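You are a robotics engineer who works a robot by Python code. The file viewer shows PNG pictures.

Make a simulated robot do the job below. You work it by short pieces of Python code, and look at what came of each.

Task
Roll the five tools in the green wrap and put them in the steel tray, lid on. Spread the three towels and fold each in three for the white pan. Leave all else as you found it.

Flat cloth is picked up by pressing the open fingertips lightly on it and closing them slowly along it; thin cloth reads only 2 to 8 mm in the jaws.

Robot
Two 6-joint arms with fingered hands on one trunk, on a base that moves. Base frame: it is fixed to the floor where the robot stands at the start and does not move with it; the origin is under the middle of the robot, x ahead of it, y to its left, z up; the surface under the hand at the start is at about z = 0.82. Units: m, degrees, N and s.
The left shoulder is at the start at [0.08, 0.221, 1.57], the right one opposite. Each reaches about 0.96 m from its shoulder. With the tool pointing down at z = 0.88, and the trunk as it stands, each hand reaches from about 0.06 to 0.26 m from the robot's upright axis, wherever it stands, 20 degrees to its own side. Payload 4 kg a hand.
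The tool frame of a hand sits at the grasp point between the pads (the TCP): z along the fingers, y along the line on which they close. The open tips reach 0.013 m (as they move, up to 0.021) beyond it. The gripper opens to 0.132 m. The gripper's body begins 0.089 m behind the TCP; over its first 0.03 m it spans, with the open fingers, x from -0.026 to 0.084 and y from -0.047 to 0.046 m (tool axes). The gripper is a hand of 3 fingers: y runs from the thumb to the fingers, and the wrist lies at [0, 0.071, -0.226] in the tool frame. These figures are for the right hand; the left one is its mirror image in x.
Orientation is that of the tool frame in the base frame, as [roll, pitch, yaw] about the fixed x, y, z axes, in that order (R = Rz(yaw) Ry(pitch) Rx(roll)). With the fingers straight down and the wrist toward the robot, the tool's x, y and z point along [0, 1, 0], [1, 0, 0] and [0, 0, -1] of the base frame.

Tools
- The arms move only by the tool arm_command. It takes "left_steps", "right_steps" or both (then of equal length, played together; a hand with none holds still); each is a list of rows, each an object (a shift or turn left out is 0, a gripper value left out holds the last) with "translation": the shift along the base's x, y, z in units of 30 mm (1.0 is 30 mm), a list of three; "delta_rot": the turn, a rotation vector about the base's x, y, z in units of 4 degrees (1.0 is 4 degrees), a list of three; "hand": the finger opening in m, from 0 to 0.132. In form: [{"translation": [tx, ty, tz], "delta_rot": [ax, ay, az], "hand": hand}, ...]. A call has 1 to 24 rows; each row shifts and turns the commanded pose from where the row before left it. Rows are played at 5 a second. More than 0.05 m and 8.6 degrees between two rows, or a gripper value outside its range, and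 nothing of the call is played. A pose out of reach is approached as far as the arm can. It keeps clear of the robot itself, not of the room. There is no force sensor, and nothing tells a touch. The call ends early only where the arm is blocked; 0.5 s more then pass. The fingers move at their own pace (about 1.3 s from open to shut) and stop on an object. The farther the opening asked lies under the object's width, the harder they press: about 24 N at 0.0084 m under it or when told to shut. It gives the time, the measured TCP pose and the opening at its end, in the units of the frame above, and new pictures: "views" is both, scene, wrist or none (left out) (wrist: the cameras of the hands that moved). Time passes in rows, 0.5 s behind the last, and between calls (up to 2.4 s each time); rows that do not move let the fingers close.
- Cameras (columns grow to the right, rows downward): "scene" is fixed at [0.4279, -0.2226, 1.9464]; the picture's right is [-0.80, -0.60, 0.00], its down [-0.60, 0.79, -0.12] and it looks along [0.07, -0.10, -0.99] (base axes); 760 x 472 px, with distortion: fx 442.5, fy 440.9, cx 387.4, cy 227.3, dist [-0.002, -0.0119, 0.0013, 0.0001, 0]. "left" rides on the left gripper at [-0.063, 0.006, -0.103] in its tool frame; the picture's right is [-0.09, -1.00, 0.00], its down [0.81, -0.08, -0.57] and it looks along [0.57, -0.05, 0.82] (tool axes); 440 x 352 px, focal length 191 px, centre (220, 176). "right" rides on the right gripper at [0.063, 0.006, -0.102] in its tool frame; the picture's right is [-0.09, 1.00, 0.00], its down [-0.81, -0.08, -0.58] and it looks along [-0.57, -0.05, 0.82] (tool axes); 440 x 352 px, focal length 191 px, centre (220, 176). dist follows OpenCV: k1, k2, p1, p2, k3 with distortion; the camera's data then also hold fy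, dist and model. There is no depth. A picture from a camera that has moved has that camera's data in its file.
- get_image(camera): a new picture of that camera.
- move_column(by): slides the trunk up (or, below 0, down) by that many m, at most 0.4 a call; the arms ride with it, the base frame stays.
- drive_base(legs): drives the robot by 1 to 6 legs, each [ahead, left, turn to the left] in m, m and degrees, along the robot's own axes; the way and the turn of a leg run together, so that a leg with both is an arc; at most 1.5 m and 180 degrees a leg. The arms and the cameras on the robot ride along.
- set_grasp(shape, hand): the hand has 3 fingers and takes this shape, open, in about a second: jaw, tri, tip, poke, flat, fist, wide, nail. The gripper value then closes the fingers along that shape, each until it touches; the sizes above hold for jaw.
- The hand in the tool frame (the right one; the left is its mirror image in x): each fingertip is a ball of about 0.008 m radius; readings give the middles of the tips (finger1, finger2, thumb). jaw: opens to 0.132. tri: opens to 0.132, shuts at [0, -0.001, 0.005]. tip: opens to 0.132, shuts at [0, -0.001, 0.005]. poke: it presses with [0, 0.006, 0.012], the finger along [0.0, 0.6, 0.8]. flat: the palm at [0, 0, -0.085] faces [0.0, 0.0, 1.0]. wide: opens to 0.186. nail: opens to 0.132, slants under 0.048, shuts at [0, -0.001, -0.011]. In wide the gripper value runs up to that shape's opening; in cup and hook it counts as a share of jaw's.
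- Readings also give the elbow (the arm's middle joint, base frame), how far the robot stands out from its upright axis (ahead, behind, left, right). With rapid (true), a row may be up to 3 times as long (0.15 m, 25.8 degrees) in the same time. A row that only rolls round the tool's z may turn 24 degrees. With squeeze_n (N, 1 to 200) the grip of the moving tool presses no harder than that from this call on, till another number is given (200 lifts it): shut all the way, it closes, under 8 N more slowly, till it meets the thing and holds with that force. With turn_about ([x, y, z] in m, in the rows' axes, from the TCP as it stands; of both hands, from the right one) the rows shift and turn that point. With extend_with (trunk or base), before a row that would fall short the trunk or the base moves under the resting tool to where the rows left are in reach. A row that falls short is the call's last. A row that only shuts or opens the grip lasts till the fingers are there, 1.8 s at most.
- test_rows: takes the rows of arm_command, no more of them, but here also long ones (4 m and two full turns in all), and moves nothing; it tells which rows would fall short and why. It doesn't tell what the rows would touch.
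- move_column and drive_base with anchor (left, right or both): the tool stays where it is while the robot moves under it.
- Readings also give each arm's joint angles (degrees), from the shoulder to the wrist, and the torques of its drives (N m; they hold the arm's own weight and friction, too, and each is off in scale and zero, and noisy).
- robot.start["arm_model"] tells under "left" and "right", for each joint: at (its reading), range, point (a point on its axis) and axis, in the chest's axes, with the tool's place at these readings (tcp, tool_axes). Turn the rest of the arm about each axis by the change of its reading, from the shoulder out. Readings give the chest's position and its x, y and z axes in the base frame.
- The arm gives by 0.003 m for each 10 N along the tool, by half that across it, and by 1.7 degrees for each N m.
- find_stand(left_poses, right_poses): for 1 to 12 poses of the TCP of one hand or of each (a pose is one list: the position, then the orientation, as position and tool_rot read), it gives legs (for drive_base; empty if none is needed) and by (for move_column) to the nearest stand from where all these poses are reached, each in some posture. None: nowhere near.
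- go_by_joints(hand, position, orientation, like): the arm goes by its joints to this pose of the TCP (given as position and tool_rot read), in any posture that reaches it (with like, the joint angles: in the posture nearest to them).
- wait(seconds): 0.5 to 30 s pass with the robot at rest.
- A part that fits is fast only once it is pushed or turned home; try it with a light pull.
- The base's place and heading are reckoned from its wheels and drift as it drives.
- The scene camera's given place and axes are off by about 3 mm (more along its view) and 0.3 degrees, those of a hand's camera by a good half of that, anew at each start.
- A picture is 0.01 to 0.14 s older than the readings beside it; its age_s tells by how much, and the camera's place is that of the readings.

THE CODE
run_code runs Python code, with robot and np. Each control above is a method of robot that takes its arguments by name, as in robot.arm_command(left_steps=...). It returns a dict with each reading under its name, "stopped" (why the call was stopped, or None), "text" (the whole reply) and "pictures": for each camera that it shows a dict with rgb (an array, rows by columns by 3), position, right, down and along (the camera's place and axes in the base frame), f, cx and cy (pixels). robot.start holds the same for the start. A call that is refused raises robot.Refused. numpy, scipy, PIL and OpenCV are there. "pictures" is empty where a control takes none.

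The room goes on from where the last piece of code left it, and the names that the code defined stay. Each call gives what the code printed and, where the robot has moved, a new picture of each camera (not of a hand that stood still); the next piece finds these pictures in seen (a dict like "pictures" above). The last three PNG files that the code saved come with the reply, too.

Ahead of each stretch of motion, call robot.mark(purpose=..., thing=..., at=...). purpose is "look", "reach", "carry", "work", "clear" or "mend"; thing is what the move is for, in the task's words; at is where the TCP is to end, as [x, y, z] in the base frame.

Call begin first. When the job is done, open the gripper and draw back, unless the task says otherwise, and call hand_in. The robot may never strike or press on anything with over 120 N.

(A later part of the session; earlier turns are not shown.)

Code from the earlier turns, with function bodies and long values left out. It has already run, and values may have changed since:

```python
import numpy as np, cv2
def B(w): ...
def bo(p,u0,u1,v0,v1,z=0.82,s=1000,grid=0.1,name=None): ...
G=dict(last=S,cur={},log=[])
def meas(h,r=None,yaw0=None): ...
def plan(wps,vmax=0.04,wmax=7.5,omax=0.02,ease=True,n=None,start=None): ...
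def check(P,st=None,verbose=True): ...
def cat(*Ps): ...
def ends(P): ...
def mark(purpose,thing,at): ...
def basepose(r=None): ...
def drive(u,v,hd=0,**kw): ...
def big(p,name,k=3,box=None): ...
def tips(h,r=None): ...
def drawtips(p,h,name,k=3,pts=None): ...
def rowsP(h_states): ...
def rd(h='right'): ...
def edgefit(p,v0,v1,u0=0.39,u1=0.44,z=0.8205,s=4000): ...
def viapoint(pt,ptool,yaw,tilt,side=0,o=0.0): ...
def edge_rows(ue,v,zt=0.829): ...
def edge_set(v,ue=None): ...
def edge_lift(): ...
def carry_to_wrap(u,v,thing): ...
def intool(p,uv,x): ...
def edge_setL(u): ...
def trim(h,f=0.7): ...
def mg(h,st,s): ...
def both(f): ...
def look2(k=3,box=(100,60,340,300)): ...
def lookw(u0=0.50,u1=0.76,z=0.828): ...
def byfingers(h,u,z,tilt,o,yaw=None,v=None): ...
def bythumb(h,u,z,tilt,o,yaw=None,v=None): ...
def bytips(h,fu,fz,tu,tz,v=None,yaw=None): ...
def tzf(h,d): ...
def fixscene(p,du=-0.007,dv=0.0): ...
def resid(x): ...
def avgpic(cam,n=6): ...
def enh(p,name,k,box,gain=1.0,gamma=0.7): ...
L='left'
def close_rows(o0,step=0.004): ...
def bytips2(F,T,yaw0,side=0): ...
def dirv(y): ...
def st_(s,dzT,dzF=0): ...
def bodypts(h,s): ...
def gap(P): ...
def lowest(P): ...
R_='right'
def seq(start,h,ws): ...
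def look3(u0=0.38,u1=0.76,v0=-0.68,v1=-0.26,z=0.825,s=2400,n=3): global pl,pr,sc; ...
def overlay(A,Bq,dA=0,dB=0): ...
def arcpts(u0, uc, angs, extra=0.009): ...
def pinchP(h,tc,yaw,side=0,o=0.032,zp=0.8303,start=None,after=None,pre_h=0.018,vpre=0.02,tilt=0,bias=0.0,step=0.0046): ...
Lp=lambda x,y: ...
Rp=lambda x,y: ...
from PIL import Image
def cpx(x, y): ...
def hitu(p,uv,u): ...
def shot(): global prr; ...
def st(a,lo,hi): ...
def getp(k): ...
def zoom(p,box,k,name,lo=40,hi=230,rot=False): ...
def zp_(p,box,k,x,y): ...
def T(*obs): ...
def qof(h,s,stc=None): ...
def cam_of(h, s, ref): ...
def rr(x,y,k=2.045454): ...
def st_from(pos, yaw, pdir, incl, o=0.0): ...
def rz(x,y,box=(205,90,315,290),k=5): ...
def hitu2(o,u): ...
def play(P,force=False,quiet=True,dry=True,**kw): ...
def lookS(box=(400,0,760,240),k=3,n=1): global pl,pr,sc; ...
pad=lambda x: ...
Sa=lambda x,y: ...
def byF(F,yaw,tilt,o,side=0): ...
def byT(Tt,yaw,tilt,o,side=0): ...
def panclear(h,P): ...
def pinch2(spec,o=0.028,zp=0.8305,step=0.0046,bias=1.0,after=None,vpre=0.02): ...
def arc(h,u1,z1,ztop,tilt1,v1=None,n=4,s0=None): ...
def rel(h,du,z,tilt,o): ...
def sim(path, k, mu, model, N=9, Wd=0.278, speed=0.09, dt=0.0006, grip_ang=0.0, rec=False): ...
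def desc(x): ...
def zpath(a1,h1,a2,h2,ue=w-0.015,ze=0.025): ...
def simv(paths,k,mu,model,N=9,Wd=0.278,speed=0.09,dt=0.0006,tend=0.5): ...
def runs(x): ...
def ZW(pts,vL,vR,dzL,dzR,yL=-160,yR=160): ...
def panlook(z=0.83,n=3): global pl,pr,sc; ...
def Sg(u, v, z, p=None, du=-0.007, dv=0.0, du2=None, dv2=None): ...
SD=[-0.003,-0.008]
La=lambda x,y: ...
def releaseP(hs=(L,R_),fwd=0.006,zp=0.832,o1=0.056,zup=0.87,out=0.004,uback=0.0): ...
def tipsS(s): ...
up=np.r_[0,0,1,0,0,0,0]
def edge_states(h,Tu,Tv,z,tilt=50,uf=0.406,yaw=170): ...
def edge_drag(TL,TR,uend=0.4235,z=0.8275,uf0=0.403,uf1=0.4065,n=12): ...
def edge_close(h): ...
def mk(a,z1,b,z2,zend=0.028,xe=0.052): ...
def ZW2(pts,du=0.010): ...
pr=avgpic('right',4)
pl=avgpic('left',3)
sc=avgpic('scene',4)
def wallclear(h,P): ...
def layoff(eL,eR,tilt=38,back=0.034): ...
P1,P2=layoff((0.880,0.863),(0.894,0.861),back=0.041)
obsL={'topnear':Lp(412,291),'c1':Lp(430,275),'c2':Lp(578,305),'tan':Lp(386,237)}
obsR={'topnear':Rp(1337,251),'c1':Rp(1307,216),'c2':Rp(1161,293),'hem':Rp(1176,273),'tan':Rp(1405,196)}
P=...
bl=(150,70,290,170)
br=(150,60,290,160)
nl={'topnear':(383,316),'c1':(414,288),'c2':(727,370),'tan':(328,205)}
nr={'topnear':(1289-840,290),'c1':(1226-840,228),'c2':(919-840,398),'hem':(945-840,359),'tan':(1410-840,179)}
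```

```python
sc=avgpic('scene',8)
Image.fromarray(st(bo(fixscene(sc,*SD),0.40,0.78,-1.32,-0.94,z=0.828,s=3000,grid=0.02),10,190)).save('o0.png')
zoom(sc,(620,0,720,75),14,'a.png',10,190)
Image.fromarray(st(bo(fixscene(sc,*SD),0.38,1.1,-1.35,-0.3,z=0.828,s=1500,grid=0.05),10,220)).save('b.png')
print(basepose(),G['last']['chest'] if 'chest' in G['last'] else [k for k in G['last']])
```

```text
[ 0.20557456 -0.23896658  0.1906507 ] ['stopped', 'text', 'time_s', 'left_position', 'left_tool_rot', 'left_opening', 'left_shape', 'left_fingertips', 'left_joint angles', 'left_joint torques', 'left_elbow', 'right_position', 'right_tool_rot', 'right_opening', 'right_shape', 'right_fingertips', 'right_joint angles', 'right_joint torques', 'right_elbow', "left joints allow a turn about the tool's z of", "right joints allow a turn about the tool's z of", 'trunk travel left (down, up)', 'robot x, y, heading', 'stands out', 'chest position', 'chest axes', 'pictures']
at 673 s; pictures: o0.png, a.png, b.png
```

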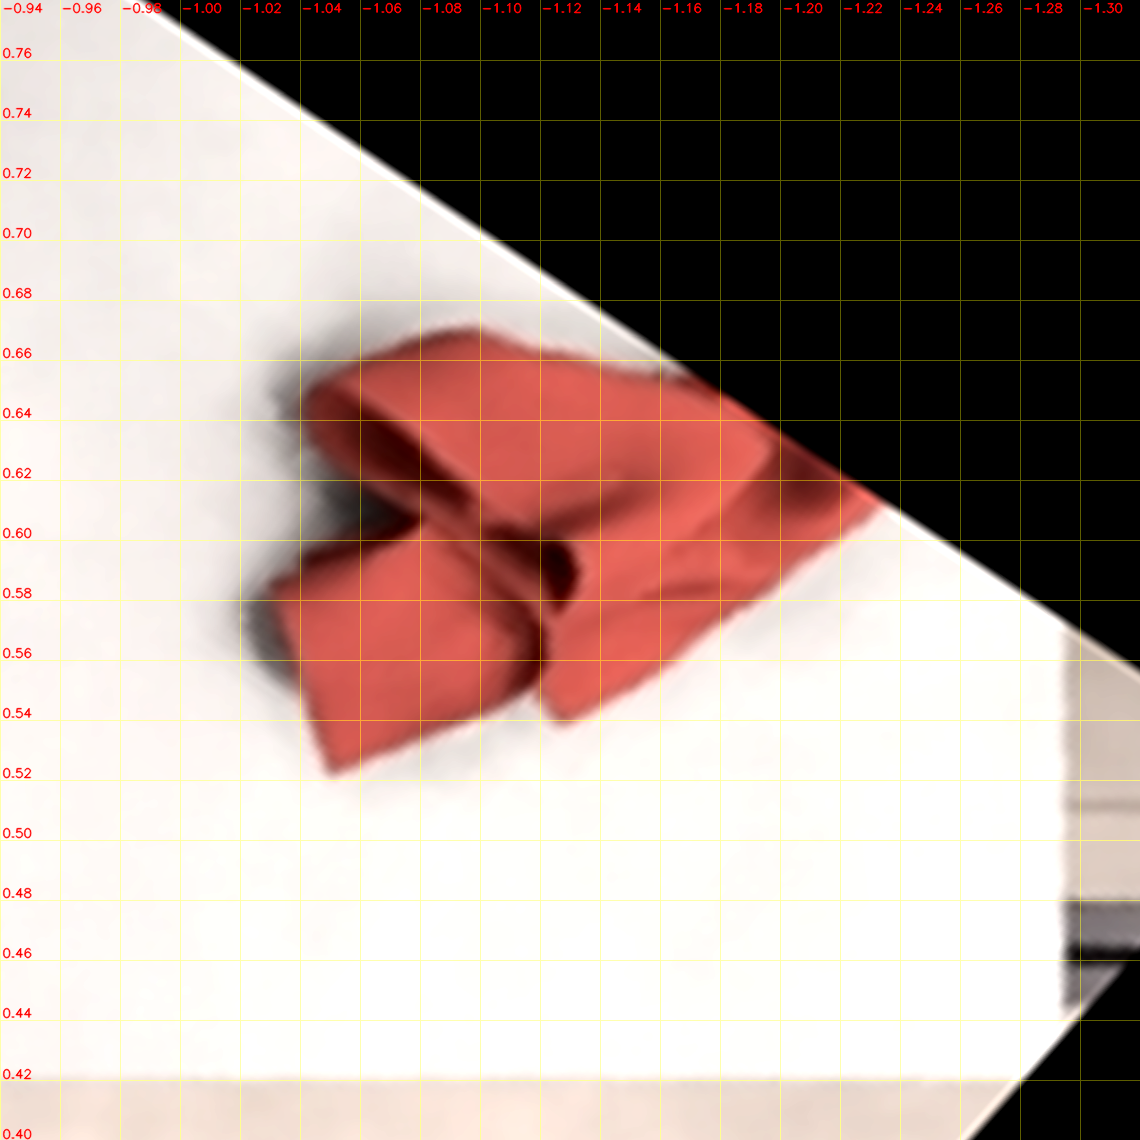

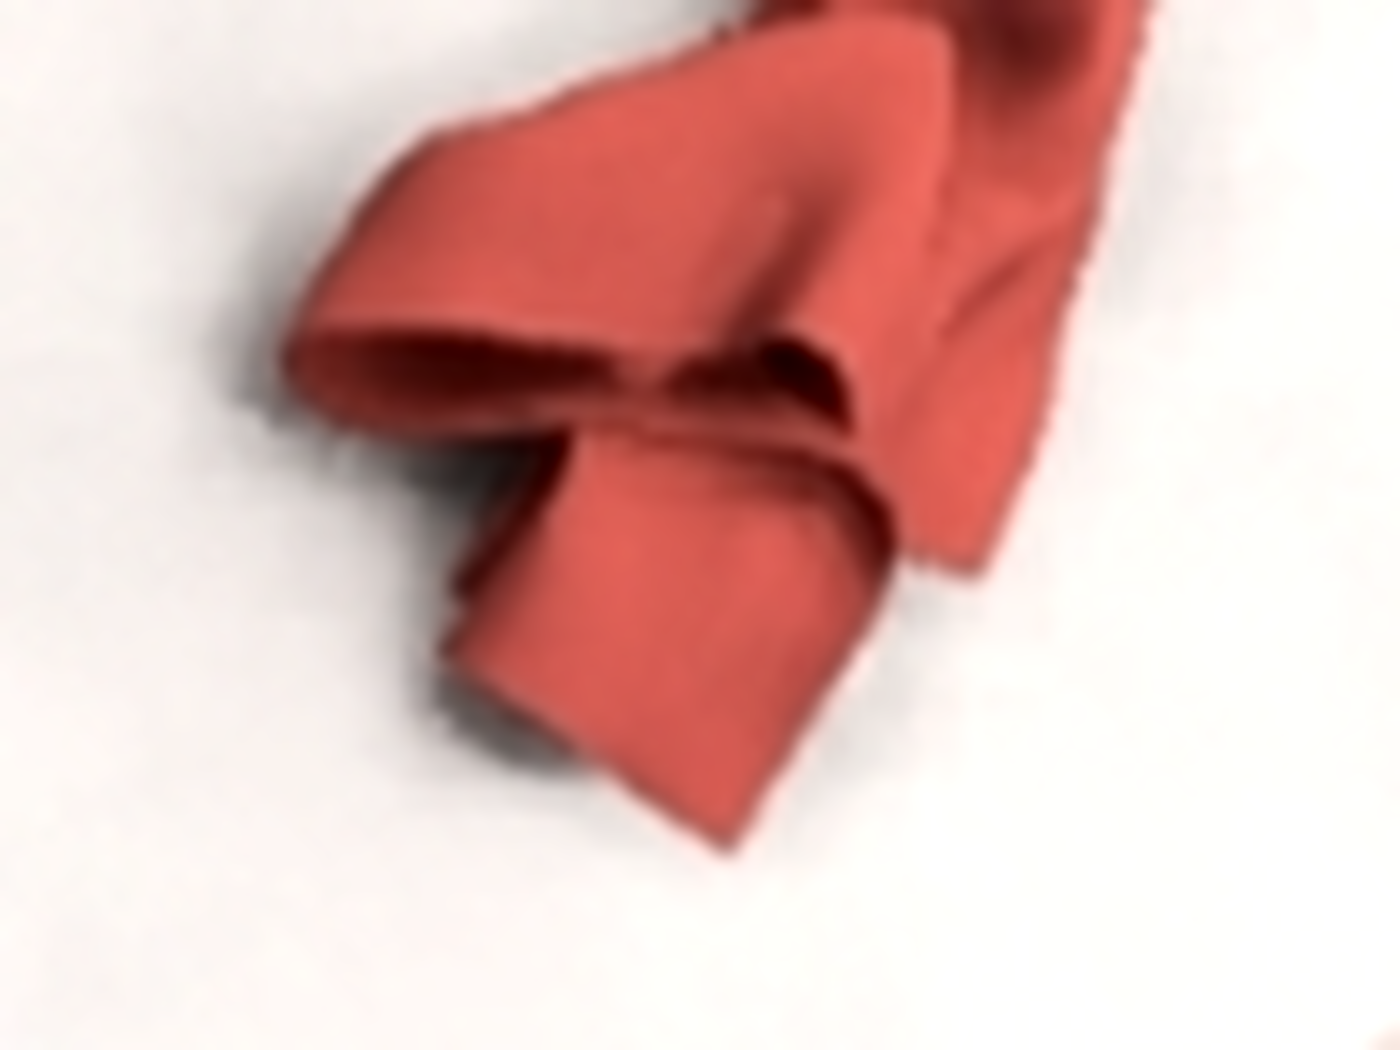

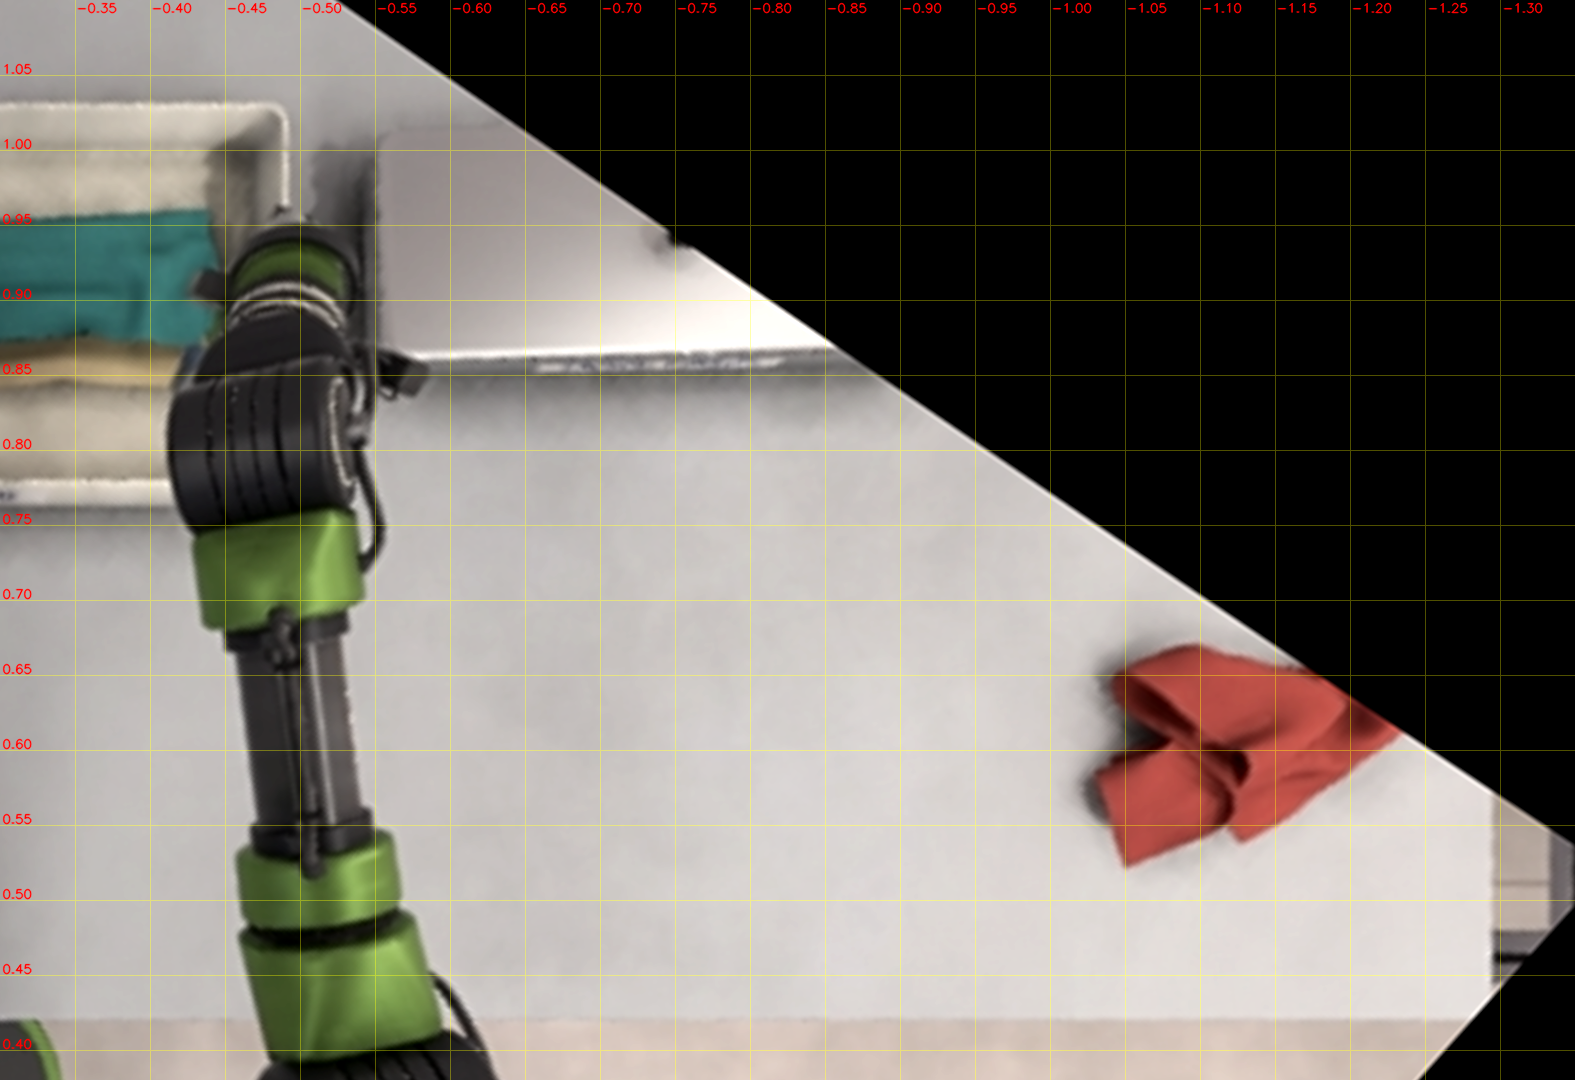

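```python
b=basepose(); tb=(0.07,-0.89); du,dv=b[0]-tb[0],b[1]-tb[1]
P=plan({L:[[0.515+du,-0.99+dv,0.95,-160,-4,12,0.056]],R_:[[0.52+du,-1.19+dv,0.97,160,-4,-10,0.056]]},vmax=0.045)
print(check(P),gap(P),len(P[L]))
mark('reach','red towel',[0.515,-0.99,0.95])
r=play(P,squeeze_n=24)
r=drive(tb[0],tb[1],0)
print(meas(L),meas(R_))
look3(0.40,0.78,-1.32,-0.94,z=0.828,s=2500)
```

```text
left rows 9 margin 32 at 0 max joint step 4 end q [-45, 8, 101, -28, -83, -114]
right rows 9 margin -1 at 9 max joint step 6 end q [18, -6, 120, 7, -77, -173]
-1.1903054470701306 (np.float64(0.124), 9) 10
Traceback (most recent call last):
  File "code265", line 5, in <module>
    r=play(P,squeeze_n=24)
  File "code178", line 3, in play
    if check(P,verbose=not quiet)<-1 and not force: raise RuntimeError('model says out of reach')
                                                    ^^^^^^^^^^^^^^^^^^^^^^^^^^^^^^^^^^^^^^^^^^^^^
RuntimeError: model says out of reach
at 673 s; pictures: none, as the robot has not moved
```

```python
tb=(0.07,-0.92); du,dv=b[0]-tb[0],b[1]-tb[1]
P=plan({L:[[0.515+du,-0.99+dv,0.95,-160,-4,12,0.056]],R_:[[0.53+du,-1.18+dv,0.97,145,-4,-10,0.056]]},vmax=0.045)
print(check(P),gap(P),len(P[L]))
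mark('reach','red towel',[0.515,-0.99,0.95])
r=play(P,squeeze_n=24)
r=drive(tb[0],tb[1],0)
print(meas(L),meas(R_))
look3(0.40,0.78,-1.32,-0.94,z=0.828,s=2500)
```

```text
left rows 8 margin 32 at 0 max joint step 5 end q [-42, 5, 104, -27, -82, -116]
right rows 8 margin 22 at 8 max joint step 5 end q [8, -7, 121, -9, -78, -150]
22.49035013990263 (np.float64(0.097), 8) 9
base [ 0.069 -0.928  0.091] stopped None t 678.7
[   0.5161965    -0.99813775    0.9515     -159.95596284   -3.90952149   12.22889566    0.0552    ] [  0.53514144  -1.19032865   0.9696     145.22124259  -4.13608063 -10.02638188   0.0553    ]
at 679 s; pictures: scene, right, left, lr.png, o0.png
```

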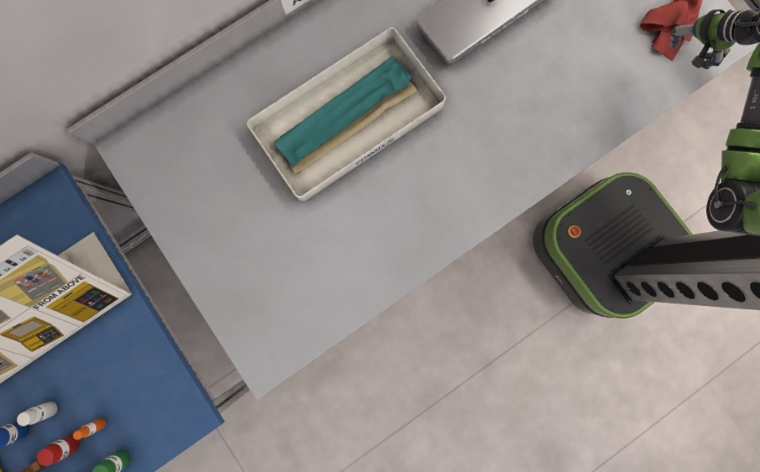

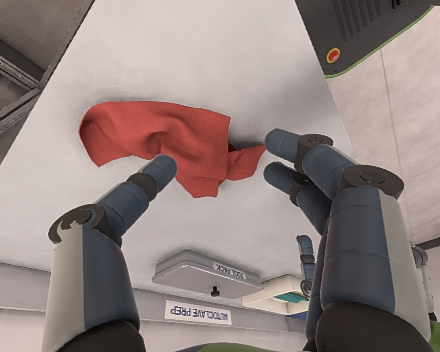

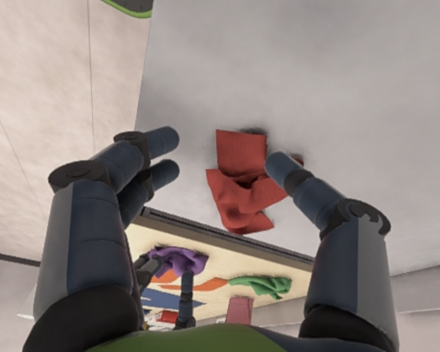

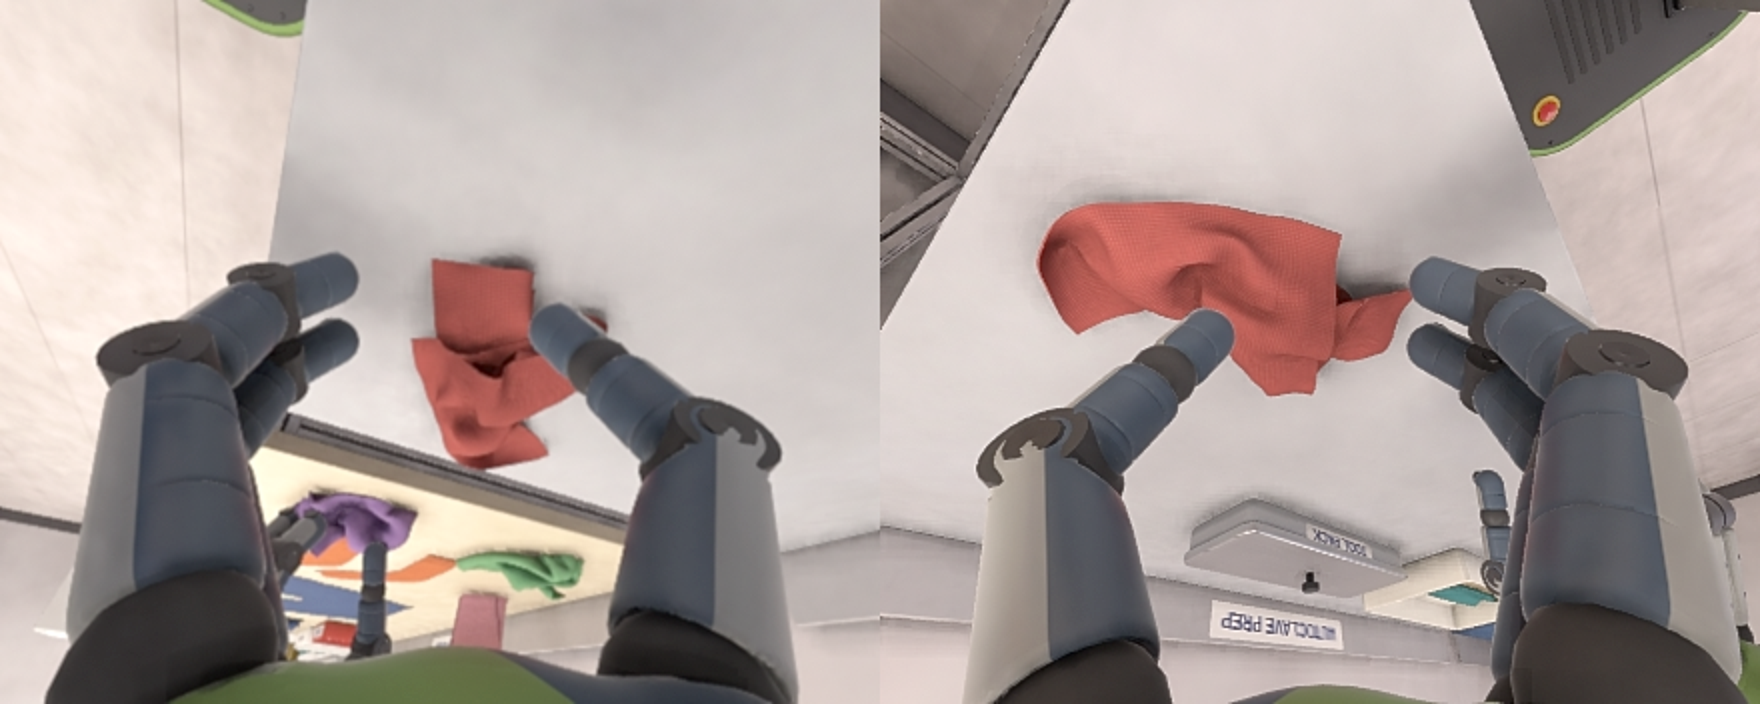

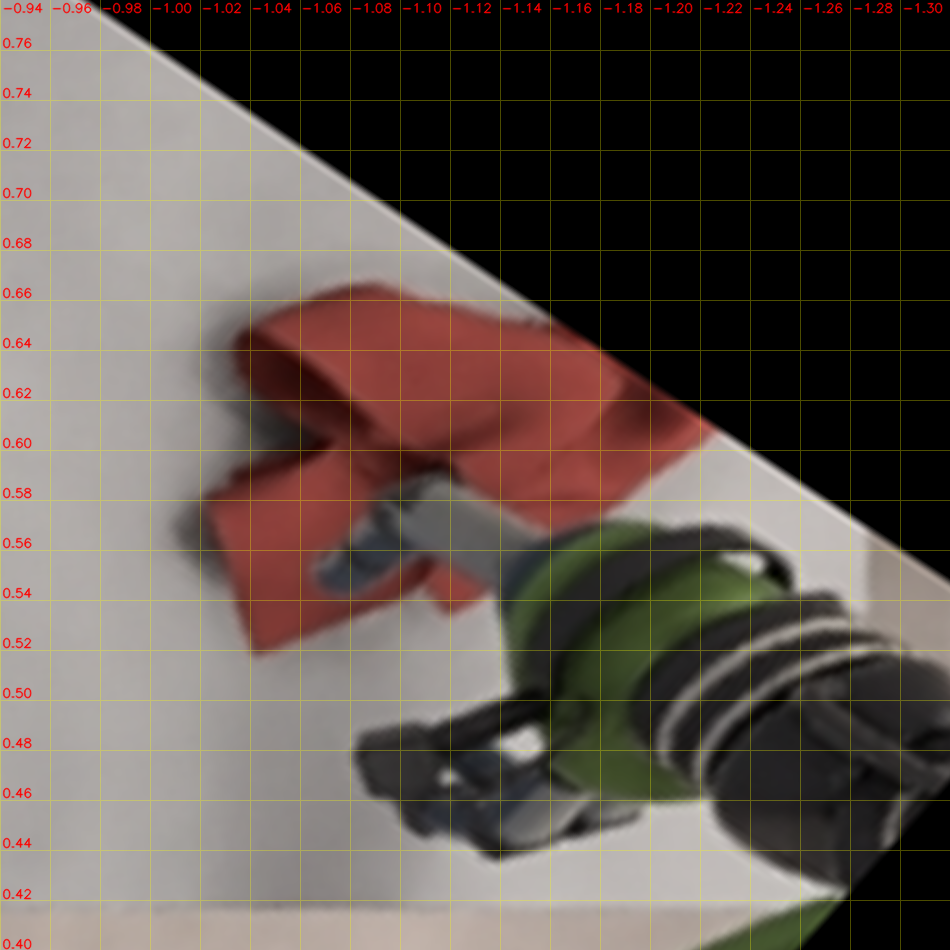

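```python
pl=avgpic('left',5);pr=avgpic('right',5)
bl=(195,115,315,245);br=(70,90,280,210)
zoom(pl,bl,9,'a.png',10,200);zoom(pr,br,8,'b.png',10,210)
a=st(bo(pl,0.48,0.78,-1.28,-0.98,z=0.828,s=2900,grid=0.02),10,200);b_=st(bo(pr,0.48,0.78,-1.28,-0.98,z=0.828,s=2900,grid=0.02),10,210)
Image.fromarray(np.hstack([a,b_])).save('o0.png')
print(T(Lp(433,260),Rp(1411,291)),T(Lp(412,340),Rp(1341,235)),T(Lp(548,455),Rp(1079,333)))
```

```text
(array([ 0.5298, -1.0621,  0.8196]), array([0.002, 0.002])) (array([ 0.5431, -1.1375,  0.8217]), array([0.0002, 0.0002])) (array([ 0.732 , -1.2138,  0.8325]), array([0.0003, 0.0003]))
at 679 s; pictures: a.png, b.png, o0.png
```

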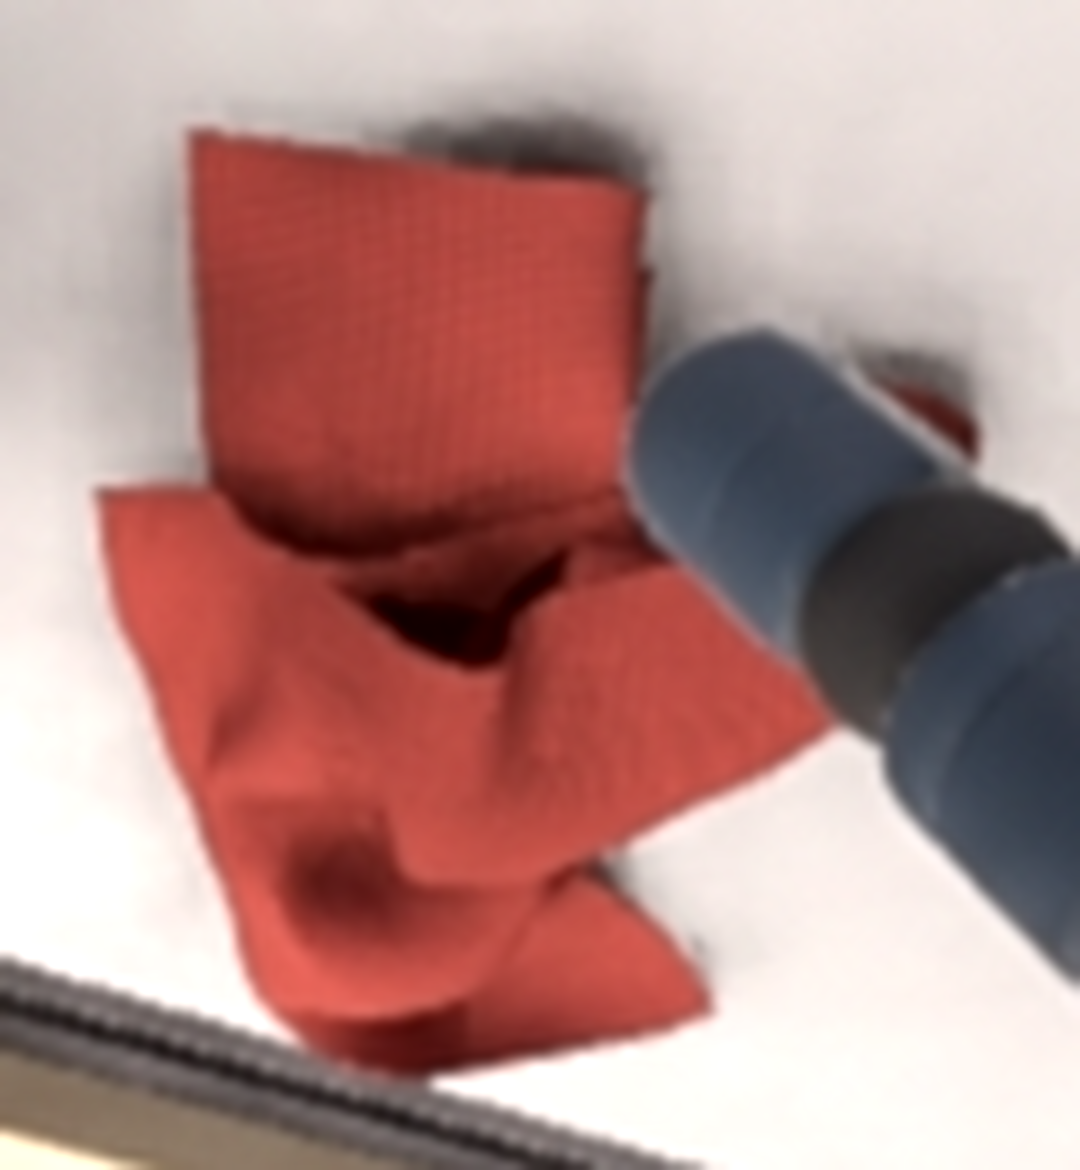

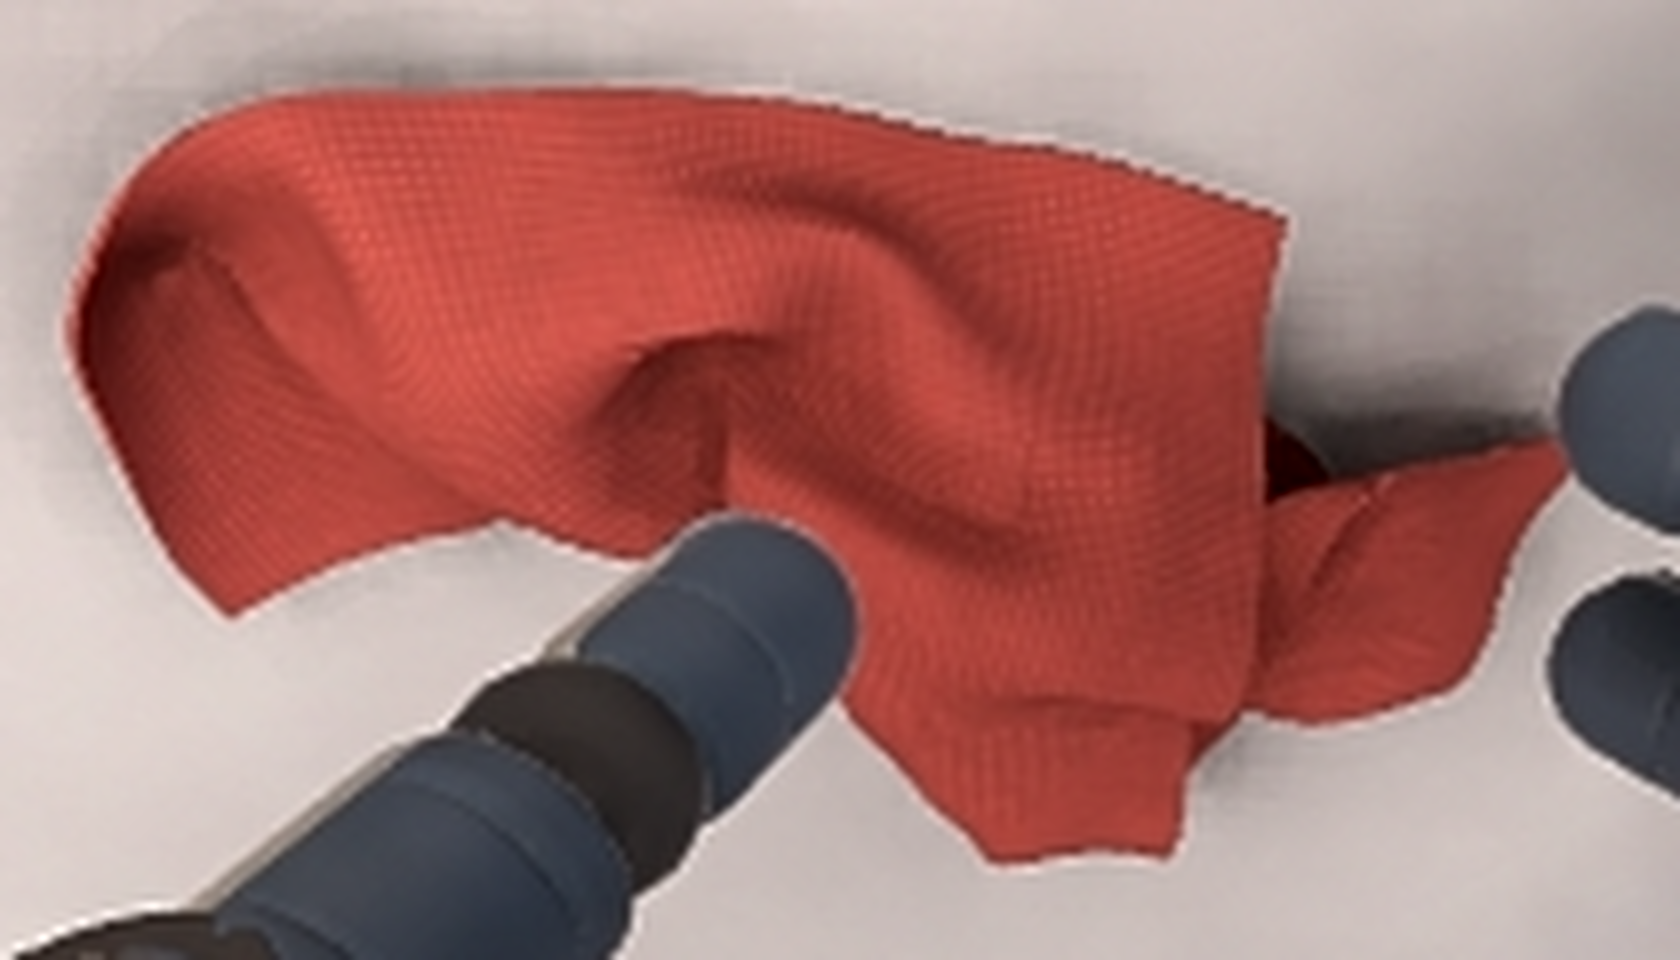

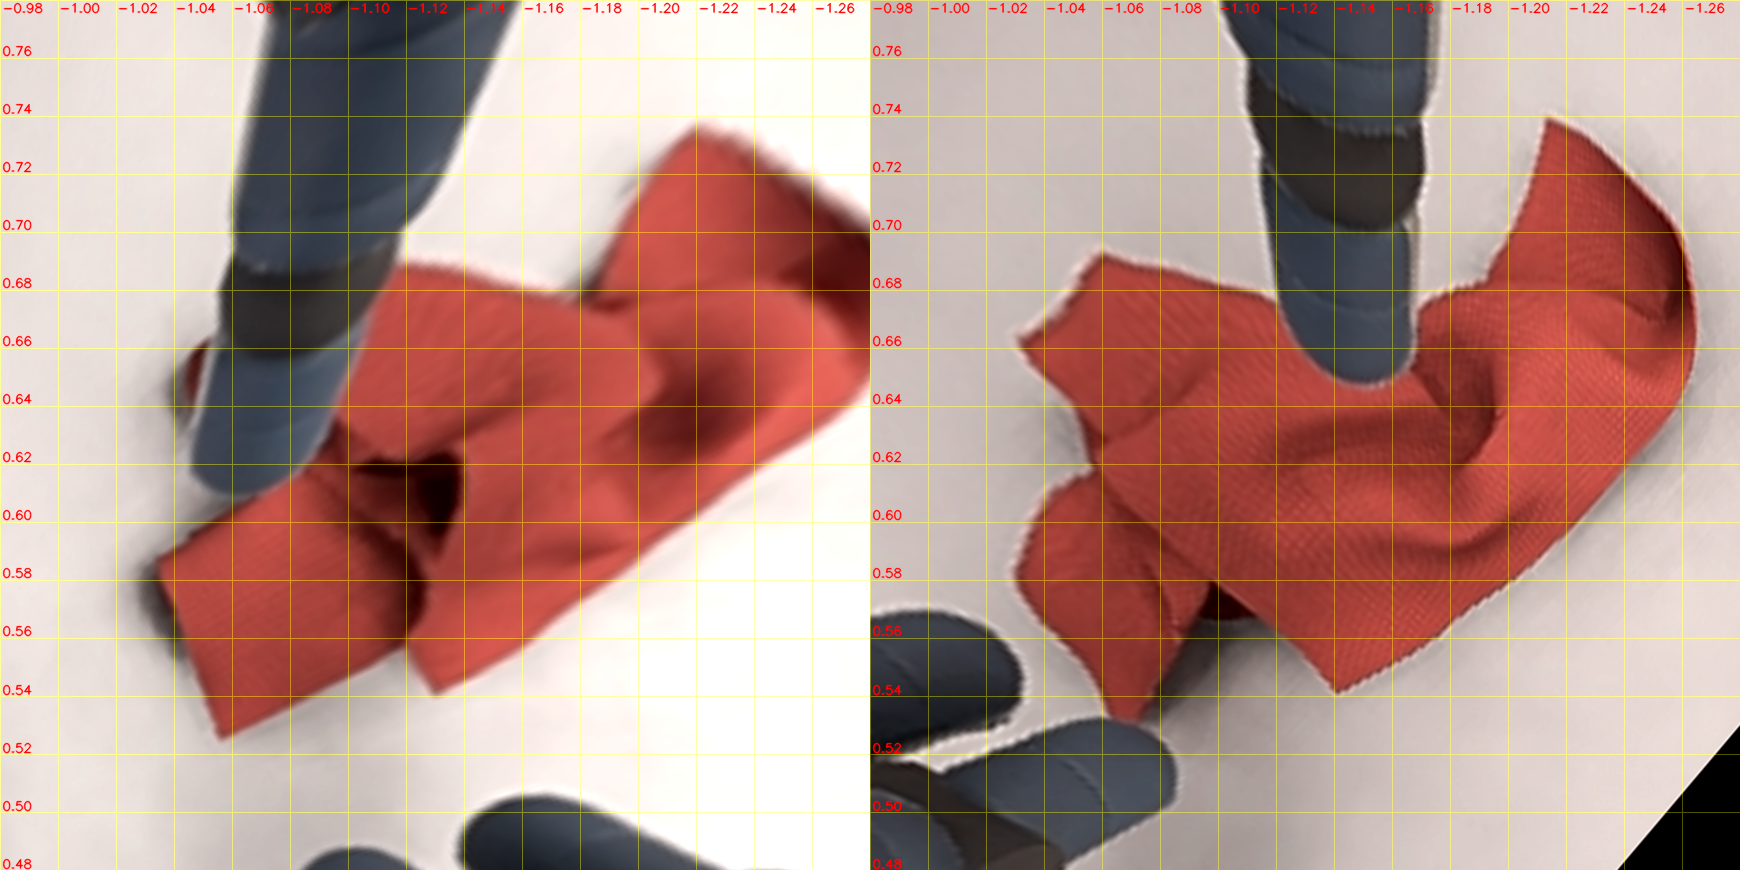

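```python
sl=byT([0.552,-1.067,0.8275],-160,-12,0.056,12)
P1=plan({L:[list(sl+np.r_[-0.003,0.006,0.035,0,0,0,0]),list(sl+0.012*up),list(sl)]},vmax=[0.035,0.014,0.007])
P2=plan({L:[list(byT([0.515,-0.975,0.8275],-160,-12,0.056,10))]},vmax=0.012,start=ends(P1))
P=cat(P1,P2); print(check(P),gap(P),np.round(tipsS(sl),3))
mark('reach','red towel',list(sl[:3]))
r=play(P1,squeeze_n=24); print(tips(L))
mark('work','red towel',list(P2[L][-1][:3]))
r=play(P2,squeeze_n=24); print(tips(L))
look3(0.40,0.78,-1.32,-0.88,z=0.826,s=2200)
a=st(bo(pl,0.46,0.76,-1.22,-0.92,z=0.824,s=2900,grid=0.02),10,200);b_=st(bo(pr,0.46,0.76,-1.26,-0.96,z=0.824,s=2900,grid=0.02),10,210)
Image.fromarray(np.hstack([a,b_])).save('a.png')
```

```text
left rows 18 margin 33 at 0 max joint step 8 end q [-40, 1, 90, -21, -71, -112]
34.01092692318133 (np.float64(0.059), 8) [[ 0.489 -1.103  0.844]
 [ 0.48  -1.081  0.839]
 [ 0.552 -1.067  0.828]]
[[ 0.48370497 -1.07884951  0.84175449]
 [ 0.49128042 -1.10120091  0.84686598]
 [ 0.55291109 -1.06591539  0.8326726 ]]
[[ 0.44787984 -0.98970148  0.84191308]
 [ 0.45527612 -1.01227028  0.84627707]
 [ 0.51979261 -0.9767434   0.83157188]]
at 684 s; pictures: scene, left, lr.png, o0.png, a.png
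```

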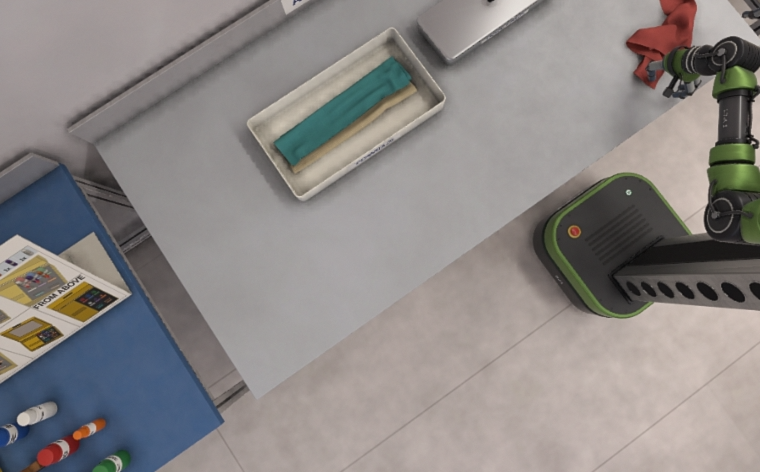

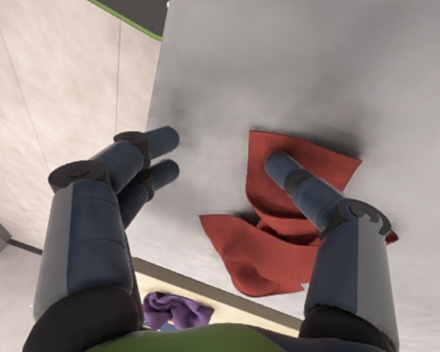

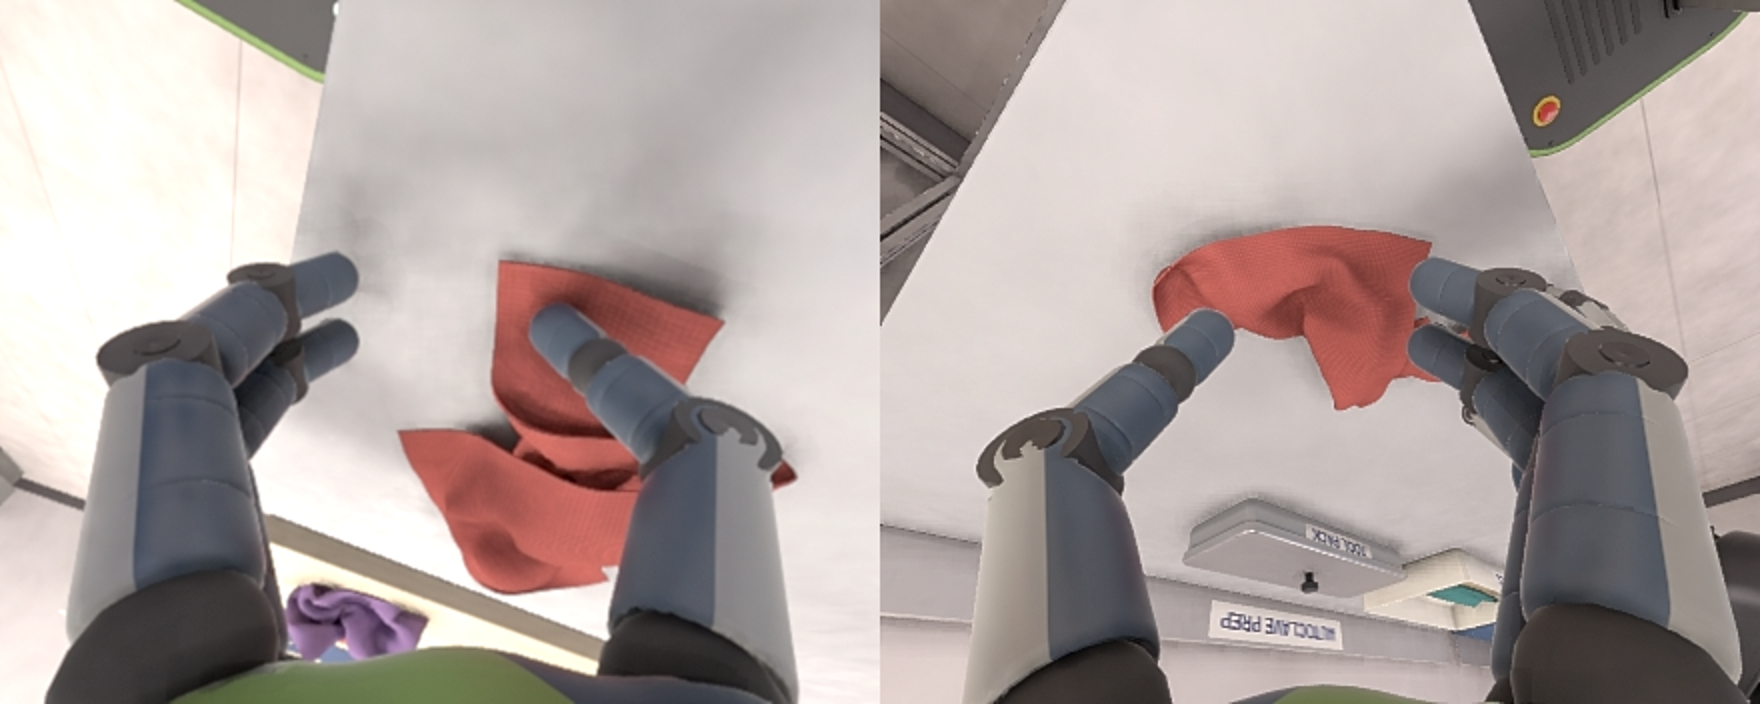

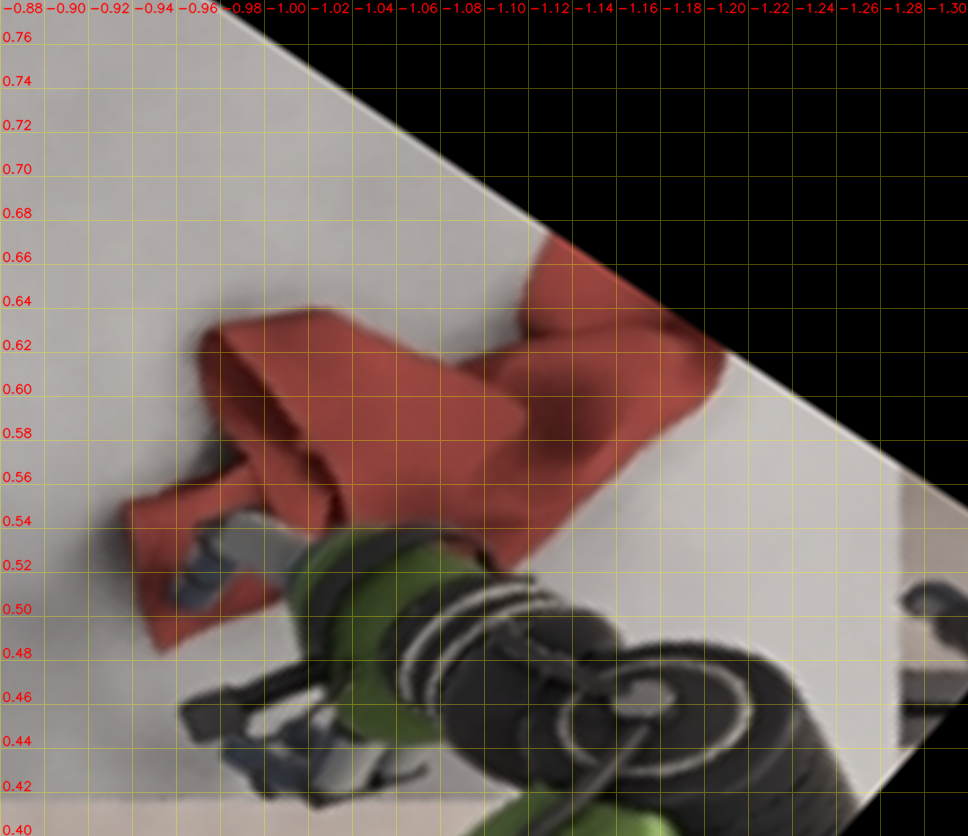

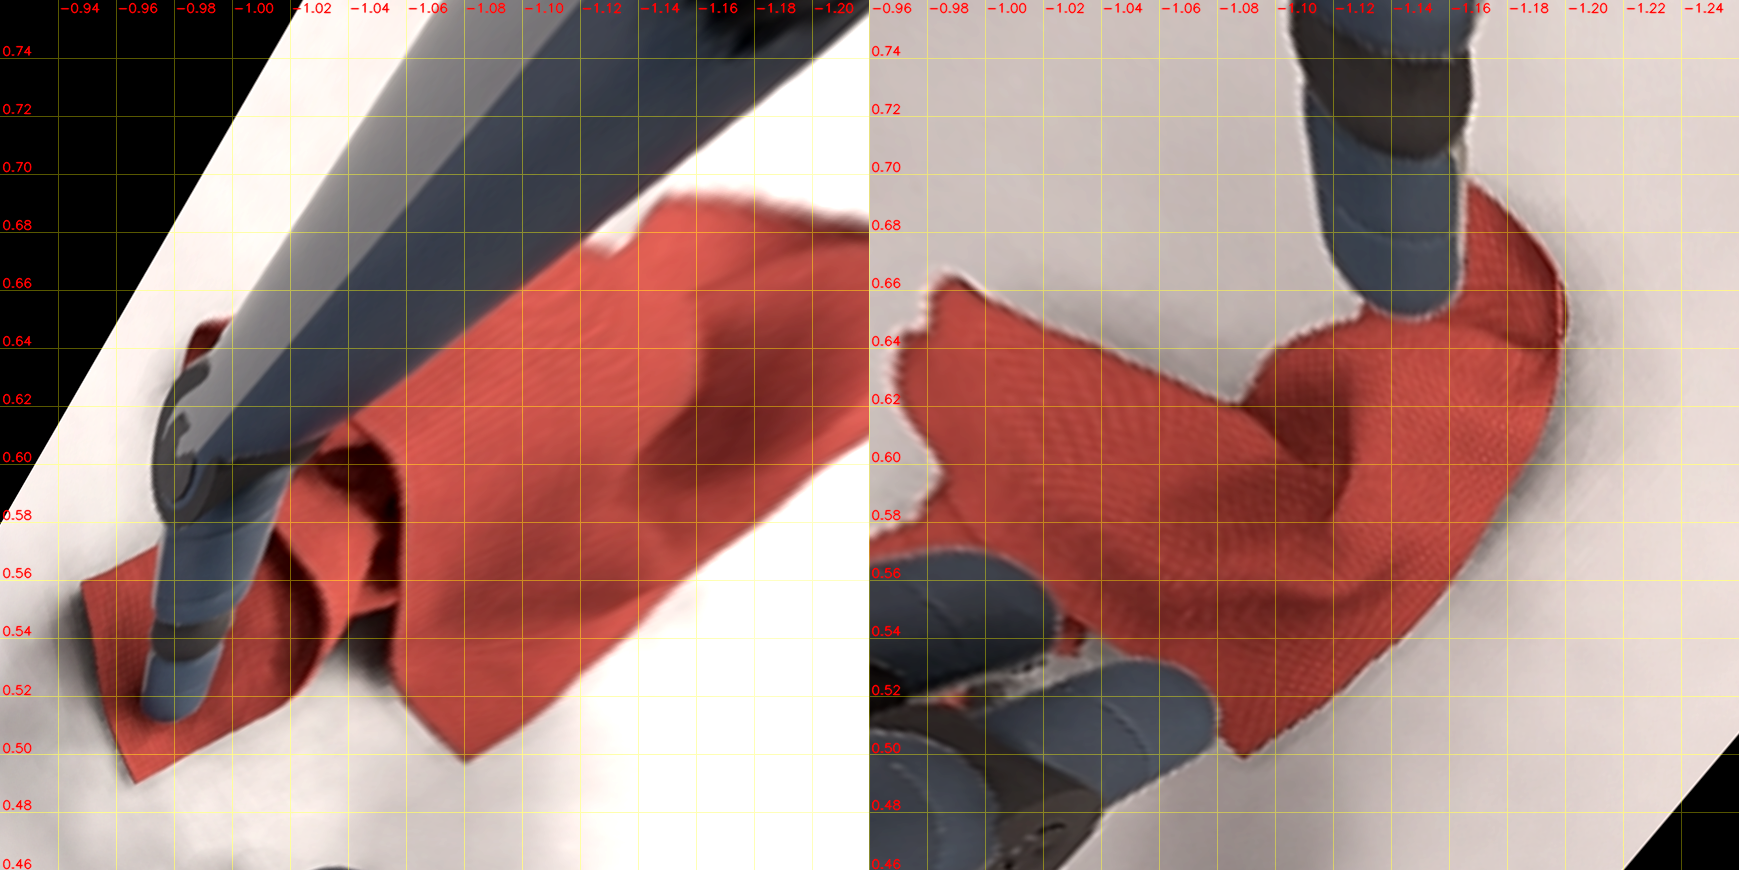

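```python
res=[]
for yw in (150,160,170,180):
  for tl in (-10,-18):
    for sd in (-10,-20,-30):
      for o in (0.03,0.056):
        sr=byT([0.528,-1.089,0.8275],yw,tl,o,sd)
        P={R_:np.array([sr,sr])}
        res.append((yw,tl,sd,o,round(float(check(P,verbose=False))),float(gap(P)[0]),np.round(tipsS(sr)[:2,2],3)))
for x in res:
    if x[4]>5 and x[5]>0.01 and x[6].min()>0.834: print(x)
```

```text
(150, -10, -10, 0.056, 40, 0.012, array([0.837, 0.841]))
(150, -10, -20, 0.056, 37, 0.019, array([0.835, 0.843]))
(150, -18, -10, 0.03, 33, 0.042, array([0.839, 0.843]))
(150, -18, -10, 0.056, 35, 0.022, array([0.847, 0.851]))
(150, -18, -20, 0.03, 31, 0.045, array([0.837, 0.845]))
(150, -18, -20, 0.056, 33, 0.023, array([0.845, 0.853]))
(150, -18, -30, 0.03, 27, 0.046, array([0.835, 0.847]))
(150, -18, -30, 0.056, 29, 0.024, array([0.843, 0.855]))
(160, -10, -10, 0.056, 26, 0.026, array([0.837, 0.841]))
(160, -10, -20, 0.056, 21, 0.026, array([0.835, 0.843]))
(160, -18, -10, 0.03, 22, 0.046, array([0.839, 0.843]))
(160, -18, -10, 0.056, 22, 0.028, array([0.847, 0.851]))
(160, -18, -20, 0.03, 19, 0.046, array([0.837, 0.845]))
(160, -18, -20, 0.056, 19, 0.029, array([0.845, 0.853]))
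(160, -18, -30, 0.03, 14, 0.047, array([0.835, 0.847]))
(160, -18, -30, 0.056, 15, 0.03, array([0.843, 0.855]))
(170, -10, -10, 0.056, 12, 0.036, array([0.837, 0.841]))
(170, -18, -10, 0.03, 10, 0.049, array([0.839, 0.843]))
(170, -18, -10, 0.056, 10, 0.037, array([0.847, 0.851]))
(170, -18, -20, 0.03, 6, 0.05, array([0.837, 0.845]))
(170, -18, -20, 0.056, 7, 0.038, array([0.845, 0.853]))
at 684 s; pictures: none, as the robot has not moved
```

```python
sr=byT([0.528,-1.089,0.8275],155,-13,0.045,-14)
P1=plan({R_:[list(sr+np.r_[-0.003,-0.012,0.04,0,0,0,0]),list(sr+0.014*up),list(sr)]},vmax=[0.035,0.014,0.007])
print(check(P1),gap(P1))
mark('reach','red towel',list(sr[:3]))
r=play(P1,squeeze_n=24); print(tips(R_))
P2=plan({L:[list(byT([0.49,-0.805,0.8275],-160,-11,0.056,6))],R_:[list(byT([0.50,-1.097,0.8275],155,-12,0.045,-12))]},vmax=0.014)
print(check(P2),gap(P2))
mark('work','red towel',list(P2[L][-1][:3]))
r=play(P2,squeeze_n=24); print(tips(L),tips(R_))
look3(0.40,0.80,-1.24,-0.70,z=0.826,s=2200)
a=st(bo(pl,0.44,0.74,-1.02,-0.72,z=0.824,s=2900,grid=0.02),10,200);b_=st(bo(pr,0.44,0.74,-1.22,-0.92,z=0.824,s=2900,grid=0.02),10,210)
Image.fromarray(np.hstack([a,b_])).save('a.png')
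```

```text
right rows 10 margin 22 at 0 max joint step 3 end q [-5, -11, 102, -4, -62, -143]
22.042345559355965 (np.float64(0.031), 10)
[[ 0.4676832  -1.0721187   0.84079259]
 [ 0.47823943 -1.05098033  0.84650181]
 [ 0.52684009 -1.08689431  0.83038808]]
left rows 14 margin 38 at 14 max joint step 2 end q [-20, -13, 105, -16, -67, -134]
right rows 14 margin 30 at 0 max joint step 0 end q [-5, -15, 106, -7, -62, -142]
29.59085150809011 (np.float64(0.031), 0)
[[ 0.42119373 -0.81856618  0.84223832]
 [ 0.42824048 -0.8415033   0.84494605]
 [ 0.49193893 -0.8054588   0.83169494]] [[ 0.43932503 -1.07976468  0.83972148]
 [ 0.44965042 -1.0583524   0.84479696]
 [ 0.4997196  -1.09474266  0.83066913]]
at 689 s; pictures: scene, right, left, lr.png, o0.png, a.png
```

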